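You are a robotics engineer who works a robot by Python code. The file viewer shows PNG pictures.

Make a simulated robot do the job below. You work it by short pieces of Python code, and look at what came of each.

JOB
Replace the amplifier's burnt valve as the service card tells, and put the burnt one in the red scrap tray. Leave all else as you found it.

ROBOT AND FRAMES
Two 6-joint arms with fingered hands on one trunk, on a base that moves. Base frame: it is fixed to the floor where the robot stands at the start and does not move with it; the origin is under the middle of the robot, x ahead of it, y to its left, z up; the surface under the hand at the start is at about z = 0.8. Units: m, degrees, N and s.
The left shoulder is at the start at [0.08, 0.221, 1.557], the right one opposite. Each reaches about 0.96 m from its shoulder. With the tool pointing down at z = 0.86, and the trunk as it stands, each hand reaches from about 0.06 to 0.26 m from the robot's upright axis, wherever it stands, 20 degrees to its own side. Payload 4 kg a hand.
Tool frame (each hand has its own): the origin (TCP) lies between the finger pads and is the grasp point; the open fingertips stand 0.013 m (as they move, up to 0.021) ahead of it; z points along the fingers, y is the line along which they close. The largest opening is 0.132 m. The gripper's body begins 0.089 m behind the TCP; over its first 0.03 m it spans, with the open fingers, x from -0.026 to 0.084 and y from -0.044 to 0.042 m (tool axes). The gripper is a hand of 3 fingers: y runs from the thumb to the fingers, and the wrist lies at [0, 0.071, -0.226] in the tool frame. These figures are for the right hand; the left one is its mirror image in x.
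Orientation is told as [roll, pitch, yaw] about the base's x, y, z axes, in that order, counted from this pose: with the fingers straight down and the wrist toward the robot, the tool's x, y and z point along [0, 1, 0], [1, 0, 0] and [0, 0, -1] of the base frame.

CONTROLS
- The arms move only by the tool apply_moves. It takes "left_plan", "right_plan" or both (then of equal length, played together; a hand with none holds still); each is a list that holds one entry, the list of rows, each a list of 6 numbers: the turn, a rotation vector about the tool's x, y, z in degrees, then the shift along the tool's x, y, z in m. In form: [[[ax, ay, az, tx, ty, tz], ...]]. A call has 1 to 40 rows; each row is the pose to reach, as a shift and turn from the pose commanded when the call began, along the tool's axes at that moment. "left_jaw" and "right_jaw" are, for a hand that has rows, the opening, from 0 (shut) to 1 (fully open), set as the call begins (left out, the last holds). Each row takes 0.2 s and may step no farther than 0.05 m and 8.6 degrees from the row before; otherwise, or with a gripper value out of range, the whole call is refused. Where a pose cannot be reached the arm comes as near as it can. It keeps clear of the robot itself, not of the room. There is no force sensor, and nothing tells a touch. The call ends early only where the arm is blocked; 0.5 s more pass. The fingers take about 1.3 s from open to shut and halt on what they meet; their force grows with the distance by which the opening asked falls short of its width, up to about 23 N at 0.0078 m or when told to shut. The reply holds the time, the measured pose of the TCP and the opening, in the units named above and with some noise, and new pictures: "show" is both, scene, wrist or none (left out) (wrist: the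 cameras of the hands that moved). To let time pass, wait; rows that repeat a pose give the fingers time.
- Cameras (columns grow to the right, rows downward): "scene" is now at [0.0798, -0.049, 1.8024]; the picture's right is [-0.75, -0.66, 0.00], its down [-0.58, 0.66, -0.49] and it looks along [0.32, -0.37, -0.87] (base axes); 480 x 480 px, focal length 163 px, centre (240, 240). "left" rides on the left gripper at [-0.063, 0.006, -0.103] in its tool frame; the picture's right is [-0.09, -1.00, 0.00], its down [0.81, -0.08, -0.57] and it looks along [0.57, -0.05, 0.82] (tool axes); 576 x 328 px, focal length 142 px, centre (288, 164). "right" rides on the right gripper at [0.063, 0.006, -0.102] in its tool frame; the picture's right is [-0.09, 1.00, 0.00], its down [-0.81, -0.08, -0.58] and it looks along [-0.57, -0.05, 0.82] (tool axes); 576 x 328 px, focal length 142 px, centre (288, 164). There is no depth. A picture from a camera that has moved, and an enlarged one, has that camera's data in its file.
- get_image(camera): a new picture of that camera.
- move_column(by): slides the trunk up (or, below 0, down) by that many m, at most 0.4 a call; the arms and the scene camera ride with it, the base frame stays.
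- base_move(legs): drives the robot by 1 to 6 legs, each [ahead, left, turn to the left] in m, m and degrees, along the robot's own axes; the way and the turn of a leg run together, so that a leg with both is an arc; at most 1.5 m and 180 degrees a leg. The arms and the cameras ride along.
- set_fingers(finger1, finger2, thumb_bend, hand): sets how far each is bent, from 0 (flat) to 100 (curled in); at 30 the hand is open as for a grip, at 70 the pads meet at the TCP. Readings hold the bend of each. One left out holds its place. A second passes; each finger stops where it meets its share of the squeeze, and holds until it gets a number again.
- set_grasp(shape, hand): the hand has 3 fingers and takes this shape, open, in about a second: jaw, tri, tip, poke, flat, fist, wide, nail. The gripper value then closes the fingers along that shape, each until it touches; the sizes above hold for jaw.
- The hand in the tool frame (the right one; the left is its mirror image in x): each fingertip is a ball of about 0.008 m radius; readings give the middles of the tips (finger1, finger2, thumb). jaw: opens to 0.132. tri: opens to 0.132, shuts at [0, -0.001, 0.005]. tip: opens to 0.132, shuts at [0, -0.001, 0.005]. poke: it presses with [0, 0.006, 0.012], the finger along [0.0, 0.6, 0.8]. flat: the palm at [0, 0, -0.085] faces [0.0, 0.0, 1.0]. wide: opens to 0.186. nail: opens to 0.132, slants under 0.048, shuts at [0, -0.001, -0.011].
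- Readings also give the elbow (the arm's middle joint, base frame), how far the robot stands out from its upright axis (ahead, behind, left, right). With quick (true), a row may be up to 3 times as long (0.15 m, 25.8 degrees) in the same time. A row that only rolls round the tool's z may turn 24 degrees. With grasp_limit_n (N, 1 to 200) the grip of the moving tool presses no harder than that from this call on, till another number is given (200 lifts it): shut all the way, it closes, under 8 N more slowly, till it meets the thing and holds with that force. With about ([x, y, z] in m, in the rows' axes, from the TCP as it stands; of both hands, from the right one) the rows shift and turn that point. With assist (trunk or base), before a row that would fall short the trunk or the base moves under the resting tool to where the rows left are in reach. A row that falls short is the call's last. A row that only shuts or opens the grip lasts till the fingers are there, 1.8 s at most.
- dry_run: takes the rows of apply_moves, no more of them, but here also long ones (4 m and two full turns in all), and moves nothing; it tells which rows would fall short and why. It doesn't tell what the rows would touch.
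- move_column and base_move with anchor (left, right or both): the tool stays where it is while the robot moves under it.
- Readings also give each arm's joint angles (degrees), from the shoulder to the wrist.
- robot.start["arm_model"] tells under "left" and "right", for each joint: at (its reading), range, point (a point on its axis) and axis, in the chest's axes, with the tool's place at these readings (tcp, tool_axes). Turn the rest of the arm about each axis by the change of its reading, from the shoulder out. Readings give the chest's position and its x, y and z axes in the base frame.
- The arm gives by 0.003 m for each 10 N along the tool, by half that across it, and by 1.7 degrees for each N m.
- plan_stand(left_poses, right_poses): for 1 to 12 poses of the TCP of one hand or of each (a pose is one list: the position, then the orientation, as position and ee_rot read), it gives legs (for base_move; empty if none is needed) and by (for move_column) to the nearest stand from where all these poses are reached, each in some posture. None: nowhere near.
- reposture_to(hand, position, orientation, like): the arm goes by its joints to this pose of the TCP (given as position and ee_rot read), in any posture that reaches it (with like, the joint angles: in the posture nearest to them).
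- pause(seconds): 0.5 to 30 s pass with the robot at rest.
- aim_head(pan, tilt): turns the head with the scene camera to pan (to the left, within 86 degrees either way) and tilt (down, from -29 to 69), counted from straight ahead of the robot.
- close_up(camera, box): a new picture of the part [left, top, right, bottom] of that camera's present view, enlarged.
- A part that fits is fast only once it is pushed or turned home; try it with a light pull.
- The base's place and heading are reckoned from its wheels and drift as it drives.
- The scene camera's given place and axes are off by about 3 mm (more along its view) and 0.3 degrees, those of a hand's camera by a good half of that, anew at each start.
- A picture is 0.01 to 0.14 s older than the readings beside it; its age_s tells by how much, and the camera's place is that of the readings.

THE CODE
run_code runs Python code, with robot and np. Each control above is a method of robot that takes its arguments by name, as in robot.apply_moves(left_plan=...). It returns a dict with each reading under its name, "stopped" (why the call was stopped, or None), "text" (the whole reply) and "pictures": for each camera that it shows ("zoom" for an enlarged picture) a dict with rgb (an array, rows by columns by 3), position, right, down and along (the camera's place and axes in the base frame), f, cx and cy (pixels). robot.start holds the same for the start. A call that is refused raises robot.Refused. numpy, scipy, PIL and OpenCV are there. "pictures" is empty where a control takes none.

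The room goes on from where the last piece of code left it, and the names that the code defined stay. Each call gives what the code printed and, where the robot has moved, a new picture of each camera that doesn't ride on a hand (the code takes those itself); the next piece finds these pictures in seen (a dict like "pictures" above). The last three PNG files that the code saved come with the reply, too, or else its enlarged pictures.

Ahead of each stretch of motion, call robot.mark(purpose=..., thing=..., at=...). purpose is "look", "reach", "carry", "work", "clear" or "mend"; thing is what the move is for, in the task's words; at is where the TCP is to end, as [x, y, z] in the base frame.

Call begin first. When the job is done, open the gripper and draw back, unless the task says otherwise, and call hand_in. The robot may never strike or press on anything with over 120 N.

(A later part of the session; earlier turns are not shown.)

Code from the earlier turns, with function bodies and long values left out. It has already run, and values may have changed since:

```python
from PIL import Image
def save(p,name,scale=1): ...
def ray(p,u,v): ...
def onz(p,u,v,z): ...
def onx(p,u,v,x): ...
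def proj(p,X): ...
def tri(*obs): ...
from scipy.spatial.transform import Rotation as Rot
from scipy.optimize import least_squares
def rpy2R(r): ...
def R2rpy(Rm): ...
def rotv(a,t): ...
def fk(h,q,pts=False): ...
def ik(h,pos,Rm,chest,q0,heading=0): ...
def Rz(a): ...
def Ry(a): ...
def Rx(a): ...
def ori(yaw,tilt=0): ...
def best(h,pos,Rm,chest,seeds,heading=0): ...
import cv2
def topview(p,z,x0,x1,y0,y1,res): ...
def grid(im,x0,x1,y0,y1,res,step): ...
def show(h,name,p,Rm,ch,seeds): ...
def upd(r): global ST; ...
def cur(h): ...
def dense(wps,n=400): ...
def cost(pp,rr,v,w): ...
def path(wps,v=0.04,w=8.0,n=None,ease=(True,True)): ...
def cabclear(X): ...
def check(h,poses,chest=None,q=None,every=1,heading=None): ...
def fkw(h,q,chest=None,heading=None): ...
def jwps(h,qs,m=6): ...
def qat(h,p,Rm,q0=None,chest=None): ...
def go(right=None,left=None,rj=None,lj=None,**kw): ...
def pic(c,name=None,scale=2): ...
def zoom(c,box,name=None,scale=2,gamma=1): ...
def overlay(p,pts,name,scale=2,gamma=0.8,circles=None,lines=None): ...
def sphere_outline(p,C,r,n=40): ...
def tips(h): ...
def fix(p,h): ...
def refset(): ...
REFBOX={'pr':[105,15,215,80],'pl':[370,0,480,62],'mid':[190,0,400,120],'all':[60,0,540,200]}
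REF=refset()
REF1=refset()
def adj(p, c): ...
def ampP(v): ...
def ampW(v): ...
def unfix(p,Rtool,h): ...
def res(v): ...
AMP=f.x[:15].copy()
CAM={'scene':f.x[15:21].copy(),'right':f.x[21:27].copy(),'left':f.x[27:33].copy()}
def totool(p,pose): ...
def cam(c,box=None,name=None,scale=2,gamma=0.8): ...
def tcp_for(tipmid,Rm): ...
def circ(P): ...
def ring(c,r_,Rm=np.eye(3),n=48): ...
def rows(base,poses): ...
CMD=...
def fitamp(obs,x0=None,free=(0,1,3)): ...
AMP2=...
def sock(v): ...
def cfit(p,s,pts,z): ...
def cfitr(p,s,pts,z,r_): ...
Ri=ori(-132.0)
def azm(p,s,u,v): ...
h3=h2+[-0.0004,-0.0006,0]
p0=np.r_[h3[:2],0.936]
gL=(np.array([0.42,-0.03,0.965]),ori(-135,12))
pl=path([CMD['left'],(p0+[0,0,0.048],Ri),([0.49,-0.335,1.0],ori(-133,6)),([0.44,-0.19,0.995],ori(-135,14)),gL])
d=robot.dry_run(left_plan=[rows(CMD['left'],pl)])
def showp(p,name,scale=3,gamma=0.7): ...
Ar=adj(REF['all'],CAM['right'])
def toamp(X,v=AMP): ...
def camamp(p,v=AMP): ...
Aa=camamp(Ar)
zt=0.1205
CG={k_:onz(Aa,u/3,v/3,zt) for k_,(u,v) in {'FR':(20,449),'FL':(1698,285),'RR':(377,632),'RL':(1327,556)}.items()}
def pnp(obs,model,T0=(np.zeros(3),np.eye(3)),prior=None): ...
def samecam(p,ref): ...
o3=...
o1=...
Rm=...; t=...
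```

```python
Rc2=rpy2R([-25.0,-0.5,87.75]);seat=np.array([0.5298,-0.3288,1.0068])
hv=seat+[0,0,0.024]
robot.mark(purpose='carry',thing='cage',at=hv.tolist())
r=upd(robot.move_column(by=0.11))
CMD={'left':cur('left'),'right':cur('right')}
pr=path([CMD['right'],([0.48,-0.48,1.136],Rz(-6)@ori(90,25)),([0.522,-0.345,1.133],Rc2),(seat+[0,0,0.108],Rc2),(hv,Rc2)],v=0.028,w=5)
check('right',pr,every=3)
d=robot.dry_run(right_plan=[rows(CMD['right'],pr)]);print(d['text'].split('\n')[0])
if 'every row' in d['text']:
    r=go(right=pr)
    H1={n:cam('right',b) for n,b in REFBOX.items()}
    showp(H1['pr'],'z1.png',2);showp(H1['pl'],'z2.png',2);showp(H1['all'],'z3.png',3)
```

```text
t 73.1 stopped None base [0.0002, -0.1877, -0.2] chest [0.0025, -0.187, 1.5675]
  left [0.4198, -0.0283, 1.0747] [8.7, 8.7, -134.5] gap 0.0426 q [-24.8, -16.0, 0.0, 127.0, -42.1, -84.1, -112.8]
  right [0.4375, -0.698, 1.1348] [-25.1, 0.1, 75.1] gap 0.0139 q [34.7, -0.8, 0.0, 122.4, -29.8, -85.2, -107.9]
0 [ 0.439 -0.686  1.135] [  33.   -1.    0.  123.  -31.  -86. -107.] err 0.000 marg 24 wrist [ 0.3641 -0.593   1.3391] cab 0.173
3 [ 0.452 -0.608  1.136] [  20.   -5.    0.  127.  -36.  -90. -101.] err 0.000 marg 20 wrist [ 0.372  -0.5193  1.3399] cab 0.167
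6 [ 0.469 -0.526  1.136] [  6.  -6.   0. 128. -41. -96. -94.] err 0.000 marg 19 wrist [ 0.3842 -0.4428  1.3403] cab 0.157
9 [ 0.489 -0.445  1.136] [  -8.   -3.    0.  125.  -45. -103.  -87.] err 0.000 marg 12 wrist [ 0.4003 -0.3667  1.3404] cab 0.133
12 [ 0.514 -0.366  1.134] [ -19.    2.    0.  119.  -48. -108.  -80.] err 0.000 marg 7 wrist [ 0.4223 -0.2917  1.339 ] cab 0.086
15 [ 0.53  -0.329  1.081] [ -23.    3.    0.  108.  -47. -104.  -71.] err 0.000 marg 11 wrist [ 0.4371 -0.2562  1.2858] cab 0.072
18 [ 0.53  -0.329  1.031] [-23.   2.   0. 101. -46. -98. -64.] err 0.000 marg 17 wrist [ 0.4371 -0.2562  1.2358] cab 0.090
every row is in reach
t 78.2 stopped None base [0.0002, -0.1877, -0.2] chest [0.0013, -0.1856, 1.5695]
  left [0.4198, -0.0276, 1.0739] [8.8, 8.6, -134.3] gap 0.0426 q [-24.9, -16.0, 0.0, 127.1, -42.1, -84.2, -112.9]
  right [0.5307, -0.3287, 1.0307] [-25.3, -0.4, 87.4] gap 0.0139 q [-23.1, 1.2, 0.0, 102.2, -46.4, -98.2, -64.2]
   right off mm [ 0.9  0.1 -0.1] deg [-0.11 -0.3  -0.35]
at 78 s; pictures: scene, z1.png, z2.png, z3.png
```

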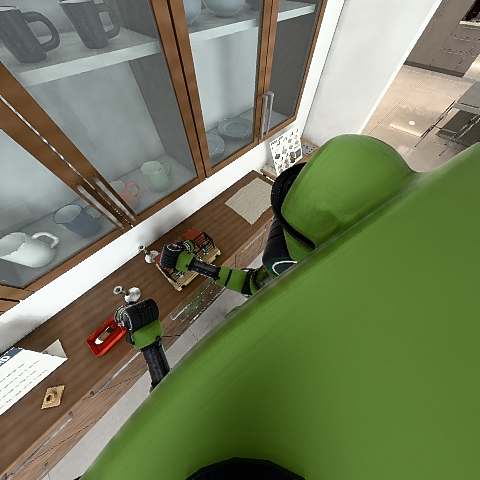

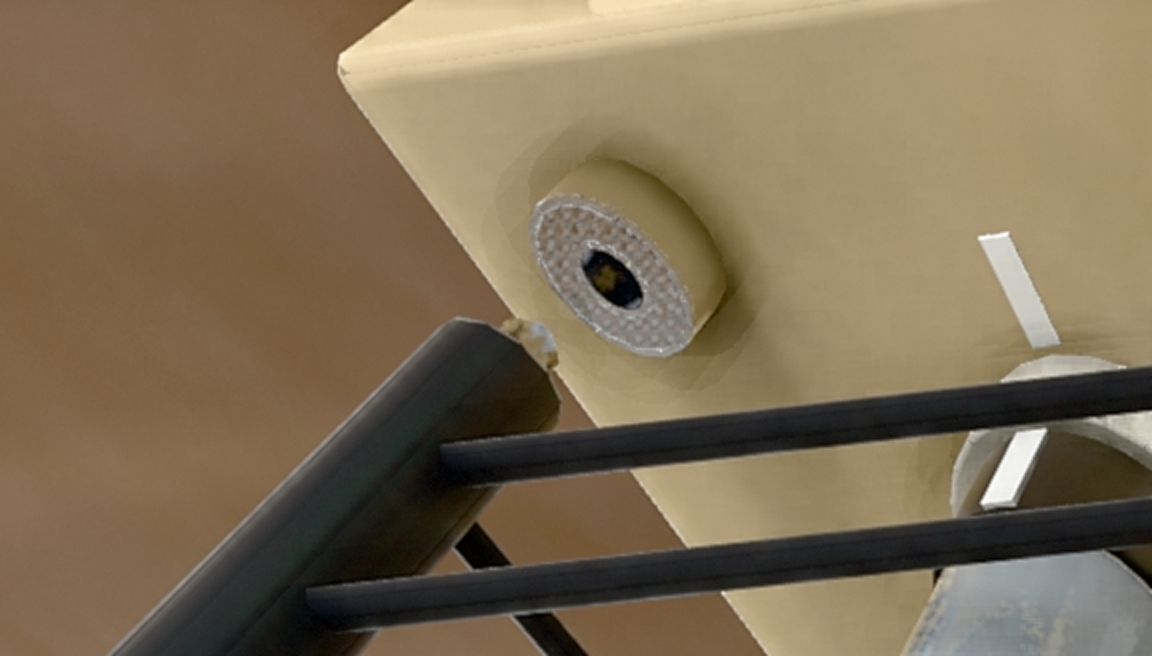

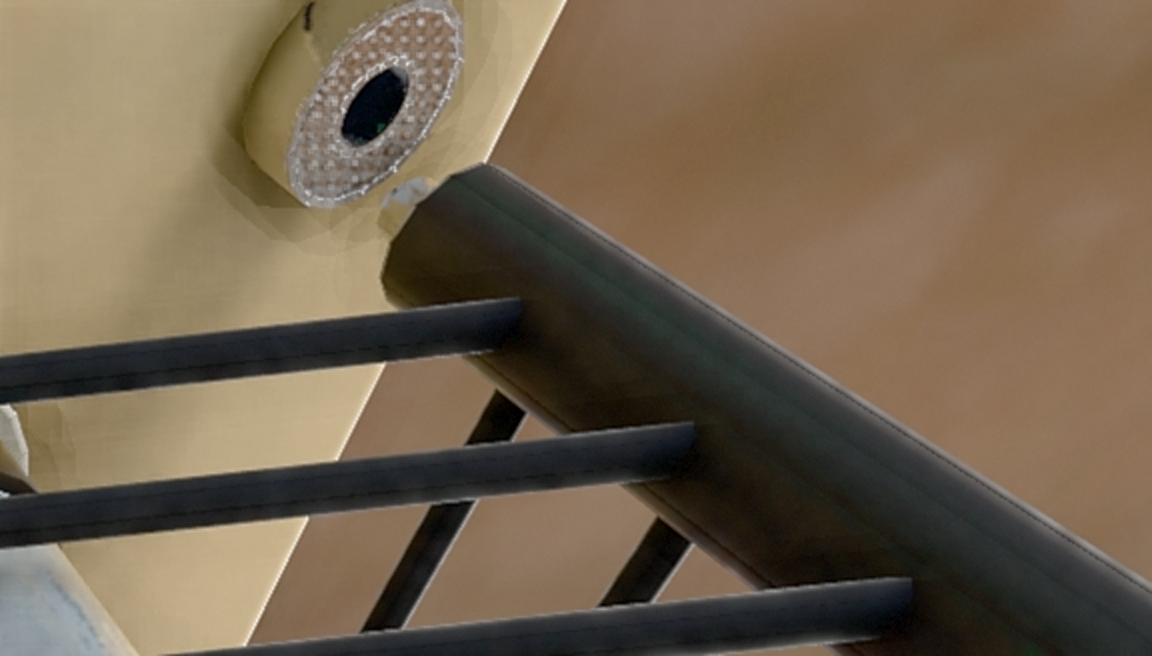

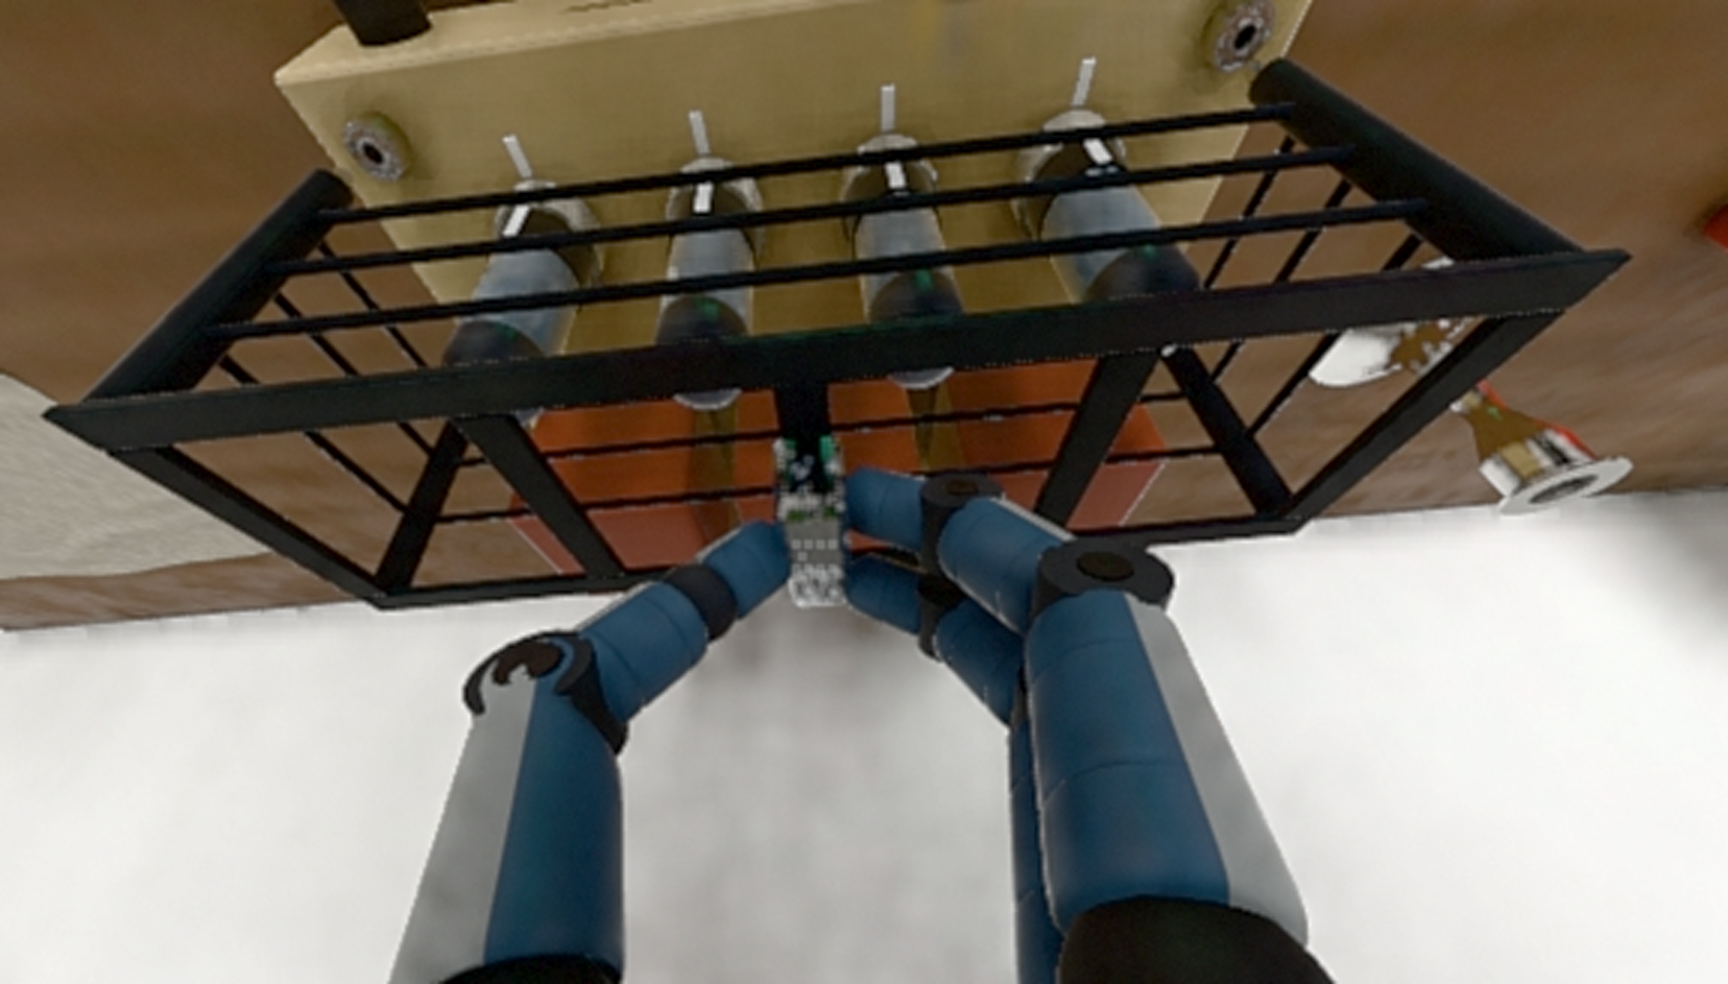

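```python
RA={n:camamp(adj(REF[n],CAM['right'])) for n in REF}
R1A={n:camamp(adj(REF1[n],CAM['right'])) for n in REF1}
AF={'c':onz(RA['pr'],167/2,177/2,0),'m4':onz(RA['pr'],912/2,360/2,0)}
for k_,(u,v) in {'m1':(1123,105),'m2':(900,132),'m3':(686,156),'m4a':(478,182)}.items():AF[k_]=onz(RA['all'],u/3,v/3,0)
CG.update({'vR':onz(RA['pr'],437/2,356/2,0.013),'vL':onz(RA['pl'],570/2,174/2,0.013),
 't1R':onx(RA['pr'],416/2,488/2,-0.037),'t2R':onx(RA['pr'],276/2,644/2,-0.037),
 't1L':onx(RA['pl'],610/2,320/2,-0.037),'t2L':onx(RA['pl'],799/2,458/2,-0.037),'t3L':onx(RA['pl'],1040/2,630/2,-0.037)})
for k_ in ['vR','vL','t1R','t2R','t1L','t2L','t3L']:print(k_,CG[k_])
PRI=[0,0,0,300,300,100]
Ta=pnp([(R1A['pr'],2,{'c':(320,74),'m4':(989,252)}),(R1A['all'],3,{'m1':(1093,72),'m2':(891,96),'m3':(697,119),'m4a':(507,143)})],AF,prior=PRI)
print('REF1 amp',Ta[0]*1000,np.degrees(Rot.from_matrix(Ta[1]).as_rotvec()))
for k_,n,uv in [('hR','pr',(600,292)),('hL','pl',(389,148))]:
    AF[k_]=onz(totool(R1A[n],Ta),uv[0]/2,uv[1]/2,0.0119);print(k_,AF[k_])
PINS={'FR':np.array([-0.036,-0.1448,0.001]),'FL':np.array([-0.036,0.1448,0.001]),'RR':np.array([0.036,-0.1448,0.001]),'RL':np.array([0.036,0.1448,0.001])}
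def relpose(H,ao,co):
    HA={n:camamp(H[n],AMP2) for n in H};sc={'pr':2,'pl':2,'all':3}
    Ta=pnp([(HA[n],sc[n],o) for n,o in ao.items()],AF,prior=PRI)
    print('amp',Ta[0]*1000,np.degrees(Rot.from_matrix(Ta[1]).as_rotvec()))
    HB={n:totool(HA[n],Ta) for n in HA}
    t,Rm=pnp([(HB[n],sc[n],o) for n,o in co.items()],CG,T0=(np.array([0,0,0.02]),np.eye(3)))
    print('cage in amp frame',t*1000,np.degrees(Rot.from_matrix(Rm).as_rotvec()))
    for k_,P in PINS.items():print('  pin',k_,((t+Rm@P-P)*1000).round(2))
    return t,Rm,HB
t,Rm,HB=relpose(H1,{'pr':{'c':(337,66),'m4':(993,235),'hR':(612,278)},'pl':{'hL':(375,106)},'all':{'m1':(1089,59),'m2':(888,86),'m3':(696,112),'m4a':(510,137)}},
 {'pr':{'vR':(457,318),'t1R':(442,445),'t2R':(306,588)},'pl':{'vL':(484,163),'t1L':(521,297),'t2L':(694,421),'t3L':(912,576)},'all':{'FR':(43,415),'FL':(1632,257),'RR':(381,609),'RL':(1300,532)}})
Lc=cam('left',None,'z1.png')
```

```text
vR [-0.0408 -0.1458  0.013 ]
vL [-0.0405  0.1448  0.013 ]
t1R [-0.037  -0.1422  0.0333]
t2R [-0.037  -0.1423  0.0615]
t1L [-0.037   0.1397  0.0349]
t2L [-0.037   0.1398  0.0629]
t3L [-0.037   0.1401  0.0906]
  pnp res mm max 0.39 rms 0.17
REF1 amp [-0.5181  0.1762 -1.9275] [-0.0208  0.0025 -0.0516]
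hR [-0.0353 -0.1467  0.0119]
hL [-0.0351  0.1456  0.0119]
  pnp res mm max 0.81 rms 0.25
amp [-0.2949  0.2908 -2.1723] [-0.0365  0.0038  0.1522]
  pnp res mm max 0.76 rms 0.23
cage in amp frame [ 1.0628 -2.5341 25.8632] [-0.2937 -0.3106 -0.7499]
  pin FR [-0.84 -2.04 26.4 ]
  pin FL [ 2.96 -2.07 24.93]
  pin RR [-0.84 -2.99 26.8 ]
  pin RL [ 2.95 -3.01 25.32]
at 78 s; pictures: z1.png
```

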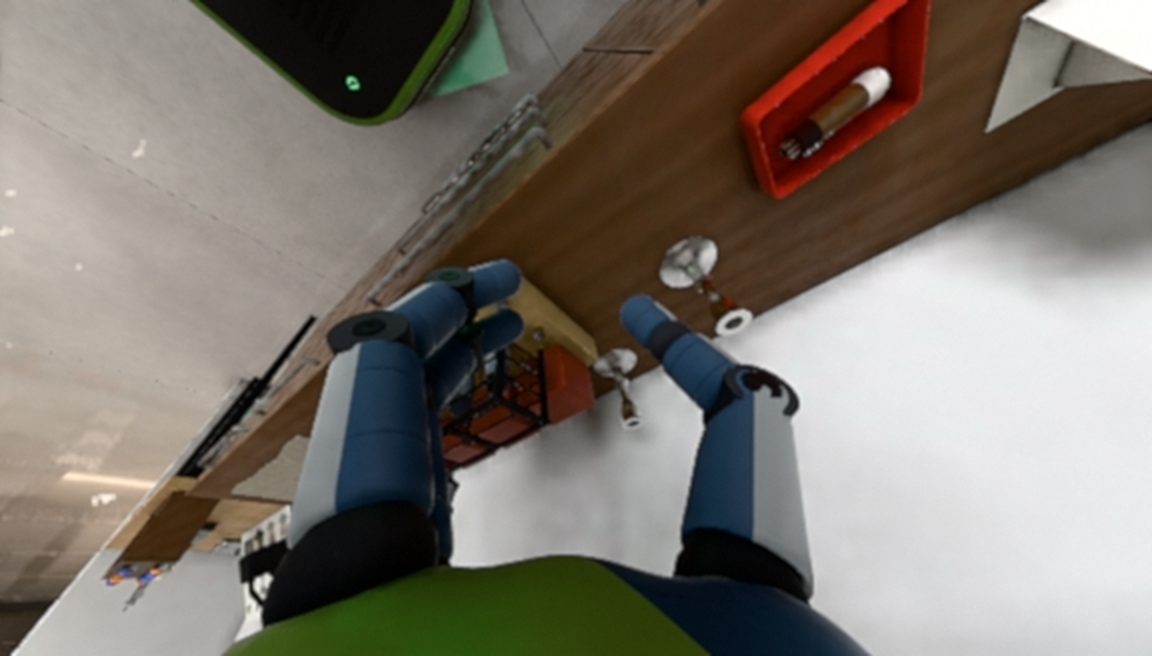

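```python
def corr(t,Rm,h,gain=1.0):
    # world motion that takes the cage to seat + h
    Ra_=Rz(AMP2[3]);o=np.array(AMP2[:3])
    dR=Ra_@Rot.from_rotvec(-gain*Rot.from_matrix(Rm).as_rotvec()).as_matrix()@Ra_.T
    c=o+Ra_@t;c2=o+Ra_@np.r_[t[:2]*(1-gain),h]
    p,Rt_=CMD['right'];return c2+dR@(p-c),dR@Rt_
g=corr(t,Rm,0.016);print(g[0],R2rpy(g[1]))
robot.mark(purpose='carry',thing='cage',at=g[0].tolist())
r=go(right=path([CMD['right'],g],v=0.005))
H2={n:cam('right',b) for n,b in REFBOX.items()}
showp(H2['pr'],'z1.png',2);showp(H2['pl'],'z2.png',2);showp(H2['all'],'z3.png',3)
```

```text
[ 0.5296 -0.327   1.021 ] [-24.6925  -0.7969  88.4965]
t 79.3 stopped None base [0.0002, -0.1877, -0.2] chest [0.0013, -0.1856, 1.5695]
  left [0.4198, -0.0276, 1.074] [8.8, 8.6, -134.3] gap 0.0426 q [-24.9, -16.0, 0.0, 127.1, -42.1, -84.2, -112.9]
  right [0.5311, -0.3265, 1.023] [-24.7, -0.8, 88.5] gap 0.0139 q [-23.0, 1.1, 0.0, 101.0, -45.7, -96.7, -64.1]
   right off mm [1.5 0.5 2. ] deg [ 0.   -0.01  0.  ]
at 79 s; pictures: scene, z1.png, z2.png, z3.png
```

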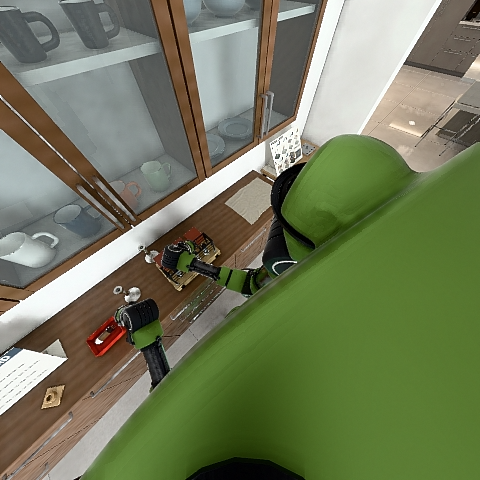

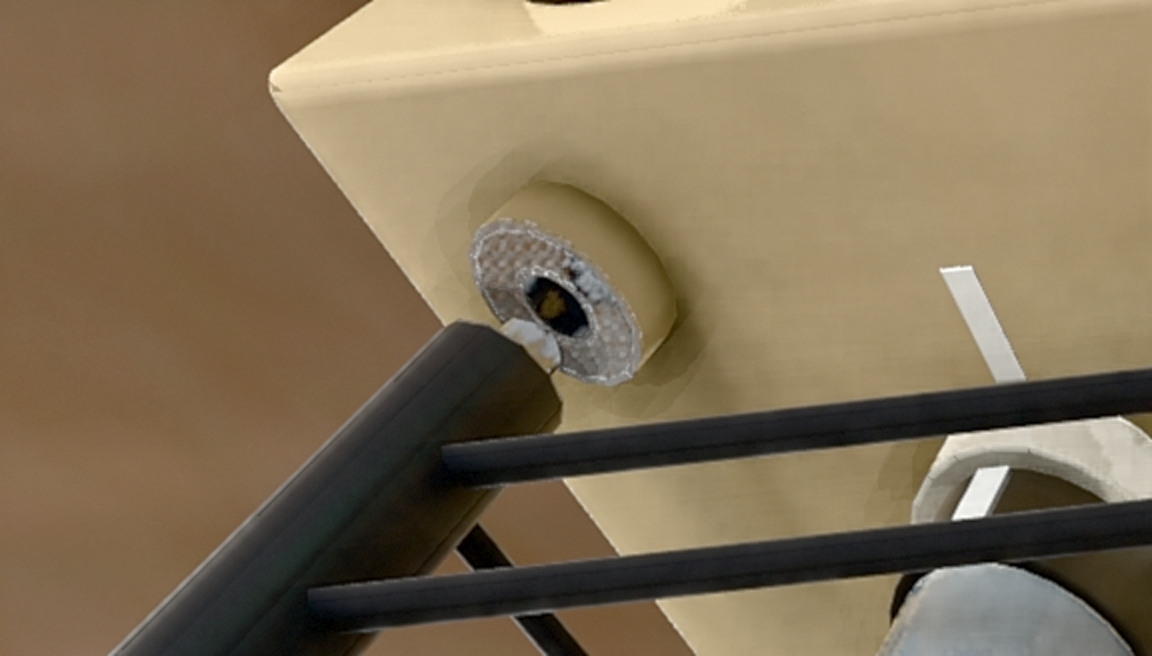

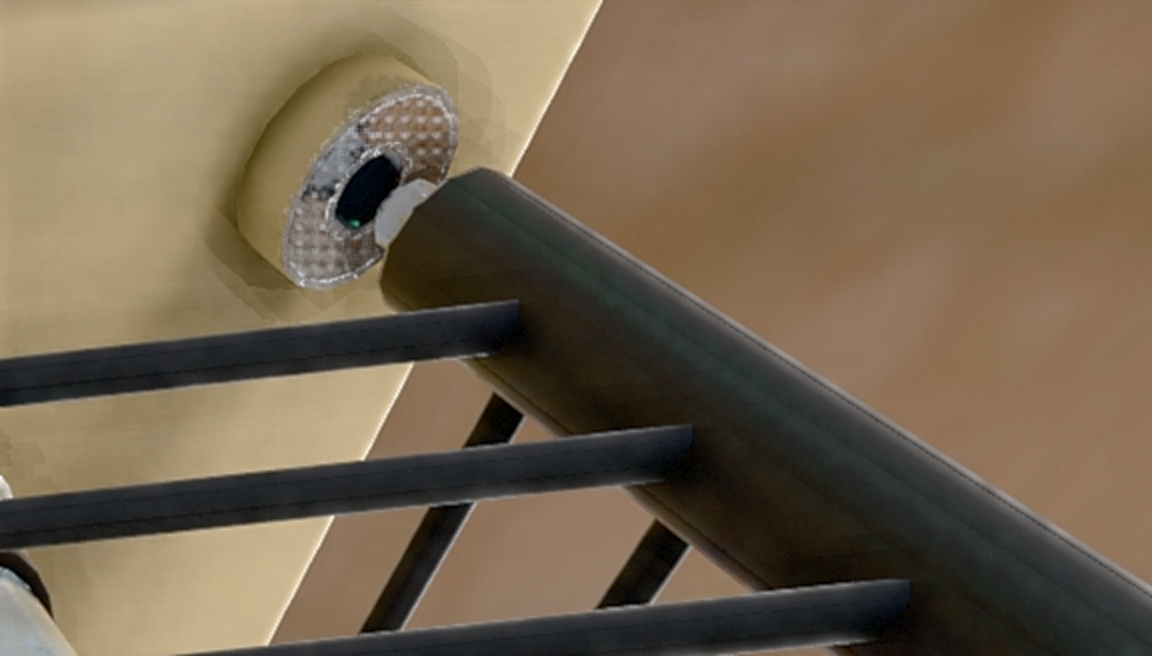

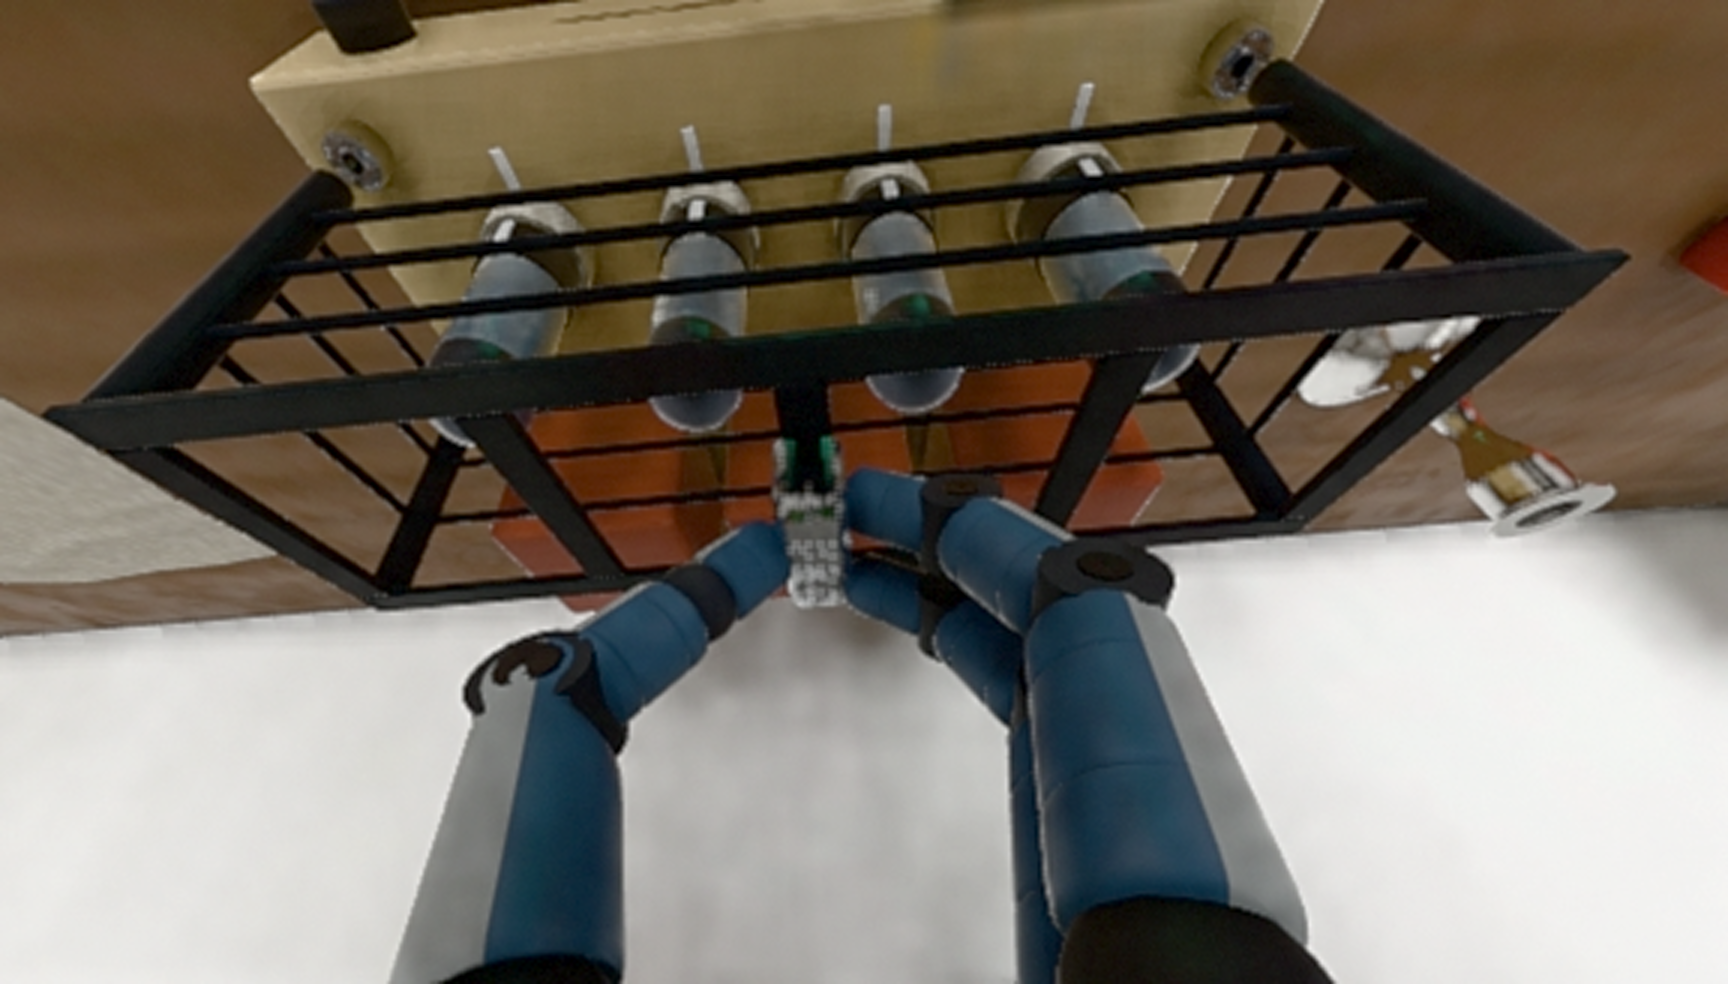

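```python
t,Rm,HB=relpose(H2,{'pr':{'c':(267,86),'m4':(956,267),'hR':(557,305)},'pl':{'hL':(368,191)},'all':{'m1':(1087,84),'m2':(884,105),'m3':(687,127),'m4a':(495,149)}},
 {'pr':{'vR':(458,320),'t1R':(444,447),'t2R':(308,590)},'pl':{'vL':(481,166),'t1L':(519,300),'t2L':(692,424),'t3L':(909,579)},'all':{'FR':(45,415),'FL':(1630,257),'RR':(381,609),'RL':(1299,532)}})
z1=cam('left',[245,150,295,190],'z1.png',2.5)
Sf=cam('scene',[160,225,230,295],'z2.png')
```

```text
pnp res mm max 0.53 rms 0.22
amp [-0.576  -0.2801 -1.294 ] [-0.0187  0.0071  0.2159]
  pnp res mm max 0.88 rms 0.28
cage in amp frame [-0.2192  0.2771 16.133 ] [-0.1009  0.0198  0.2607]
  pin FR [ 0.44  0.12 16.4 ]
  pin FL [-0.88  0.11 15.89]
  pin RR [ 0.44  0.44 16.38]
  pin RL [-0.88  0.44 15.87]
at 79 s; pictures: z1.png, z2.png
```

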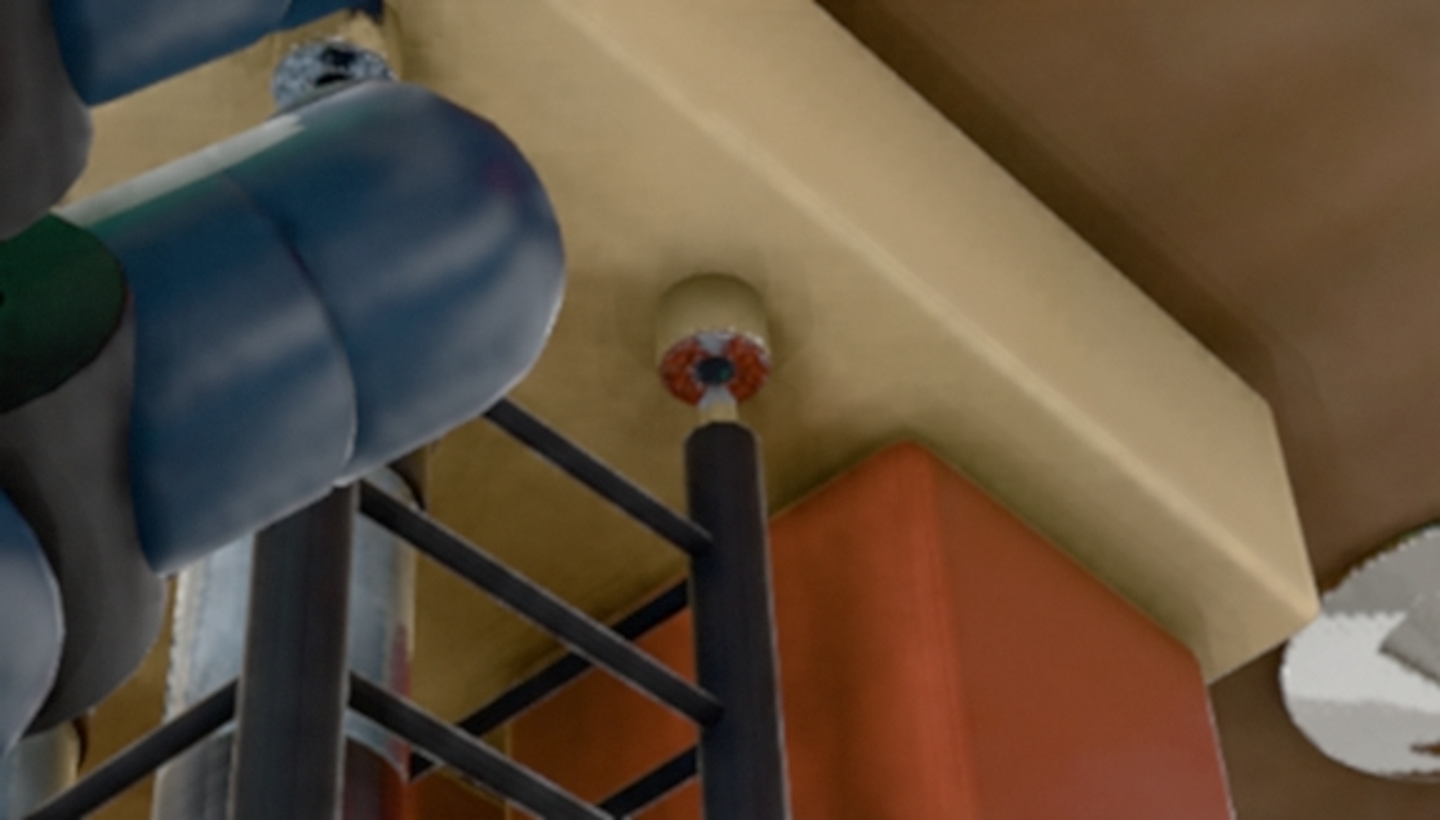

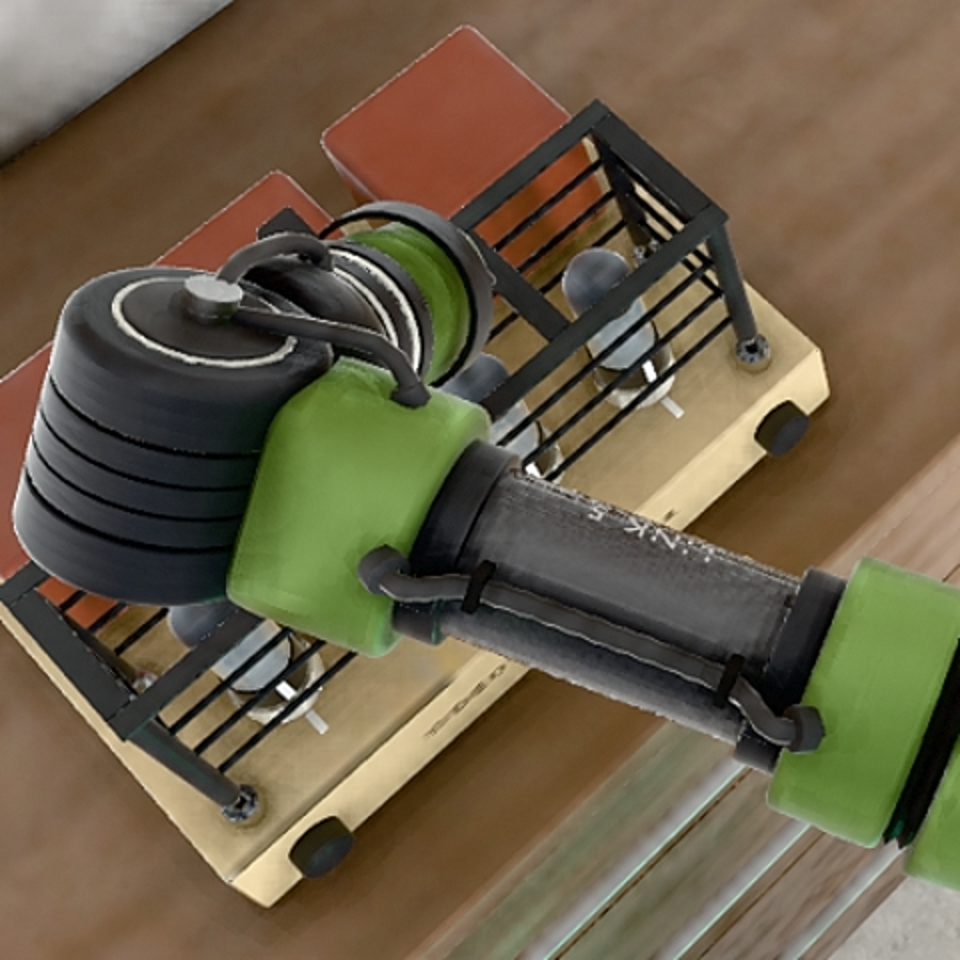

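```python
g=corr(t,Rm,0.016,0.75);pS=g[0]-[0,0,0.016];RS=g[1]
robot.mark(purpose='work',thing='cage',at=pS.tolist())
r=go(right=[(pS+[0,0,h],RS) for h in [0.015,0.013,0.011,0.009,0.007,0.005]])
H3={n:cam('right',b) for n,b in REFBOX.items()}
showp(H3['pr'],'z1.png',2);showp(H3['pl'],'z2.png',2)
z1=cam('left',[245,150,295,190],'z3.png',2)
```

```text
t 81.1 stopped None base [0.0002, -0.1877, -0.2] chest [0.0013, -0.1856, 1.5695]
  left [0.4199, -0.0276, 1.0739] [8.8, 8.6, -134.3] gap 0.0426 q [-24.9, -16.0, 0.0, 127.1, -42.1, -84.2, -112.9]
  right [0.5306, -0.3281, 1.0108] [-24.8, -0.8, 88.4] gap 0.0139 q [-22.9, 1.0, 0.0, 99.1, -45.5, -95.3, -62.8]
   right off mm [ 0.9 -0.7  1. ] deg [-0.07 -0.09  0.1 ]
at 81 s; pictures: scene, z1.png, z2.png, z3.png
```

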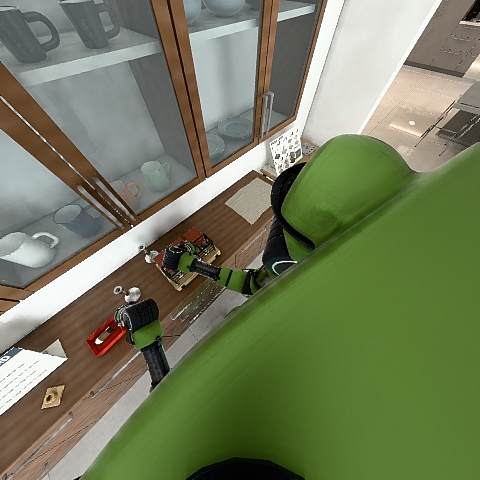

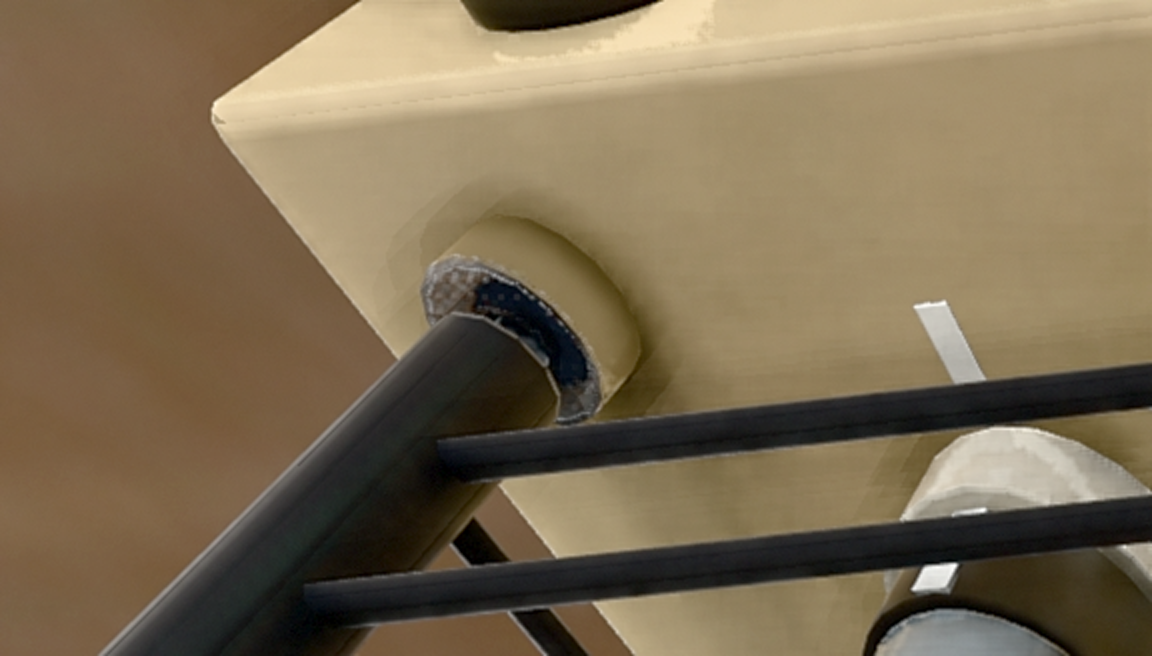

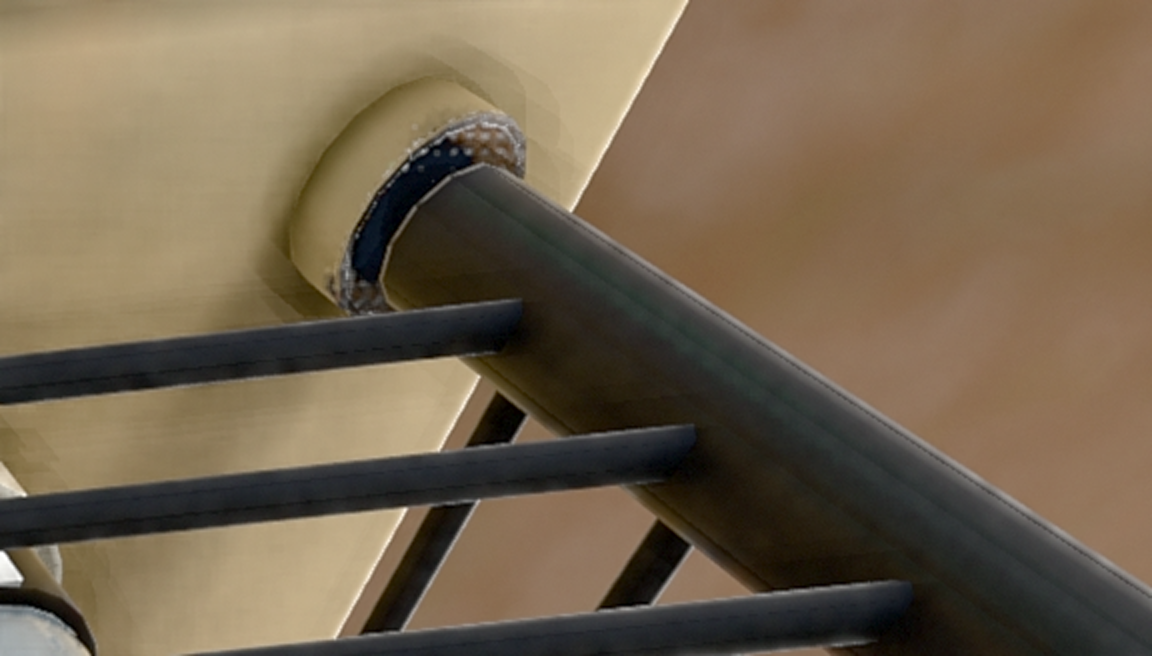

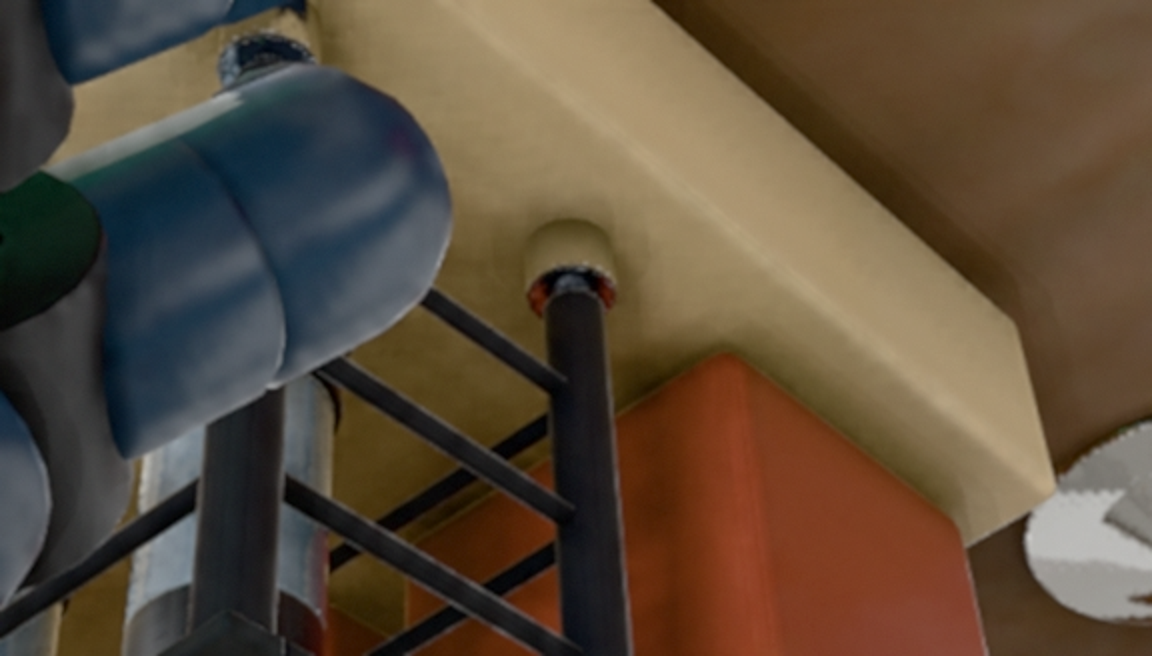

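```python
r=go(right=[(pS+[0,0,h],RS) for h in [0.0025,0,-0.002,-0.004,-0.006,-0.008]])
H4={n:cam('right',b) for n,b in REFBOX.items()}
showp(H4['pr'],'z1.png',2);showp(H4['pl'],'z2.png',2);showp(H4['all'],'z3.png',3)
```

```text
t 82.9 stopped None base [0.0002, -0.1878, -0.2] chest [0.0005, -0.1856, 1.5687]
  left [0.4195, -0.028, 1.0751] [8.8, 8.7, -134.3] gap 0.0426 q [-24.8, -15.9, 0.0, 127.0, -42.0, -84.1, -112.9]
  right [0.5317, -0.3286, 1.0061] [-25.3, -0.9, 88.3] gap 0.0148 q [-22.8, 0.9, 0.0, 98.1, -45.5, -94.2, -61.6]
   right off mm [ 2.  -1.2  9.3] deg [ 0.01 -0.59 -0.01]
at 83 s; pictures: scene, z1.png, z2.png, z3.png
```

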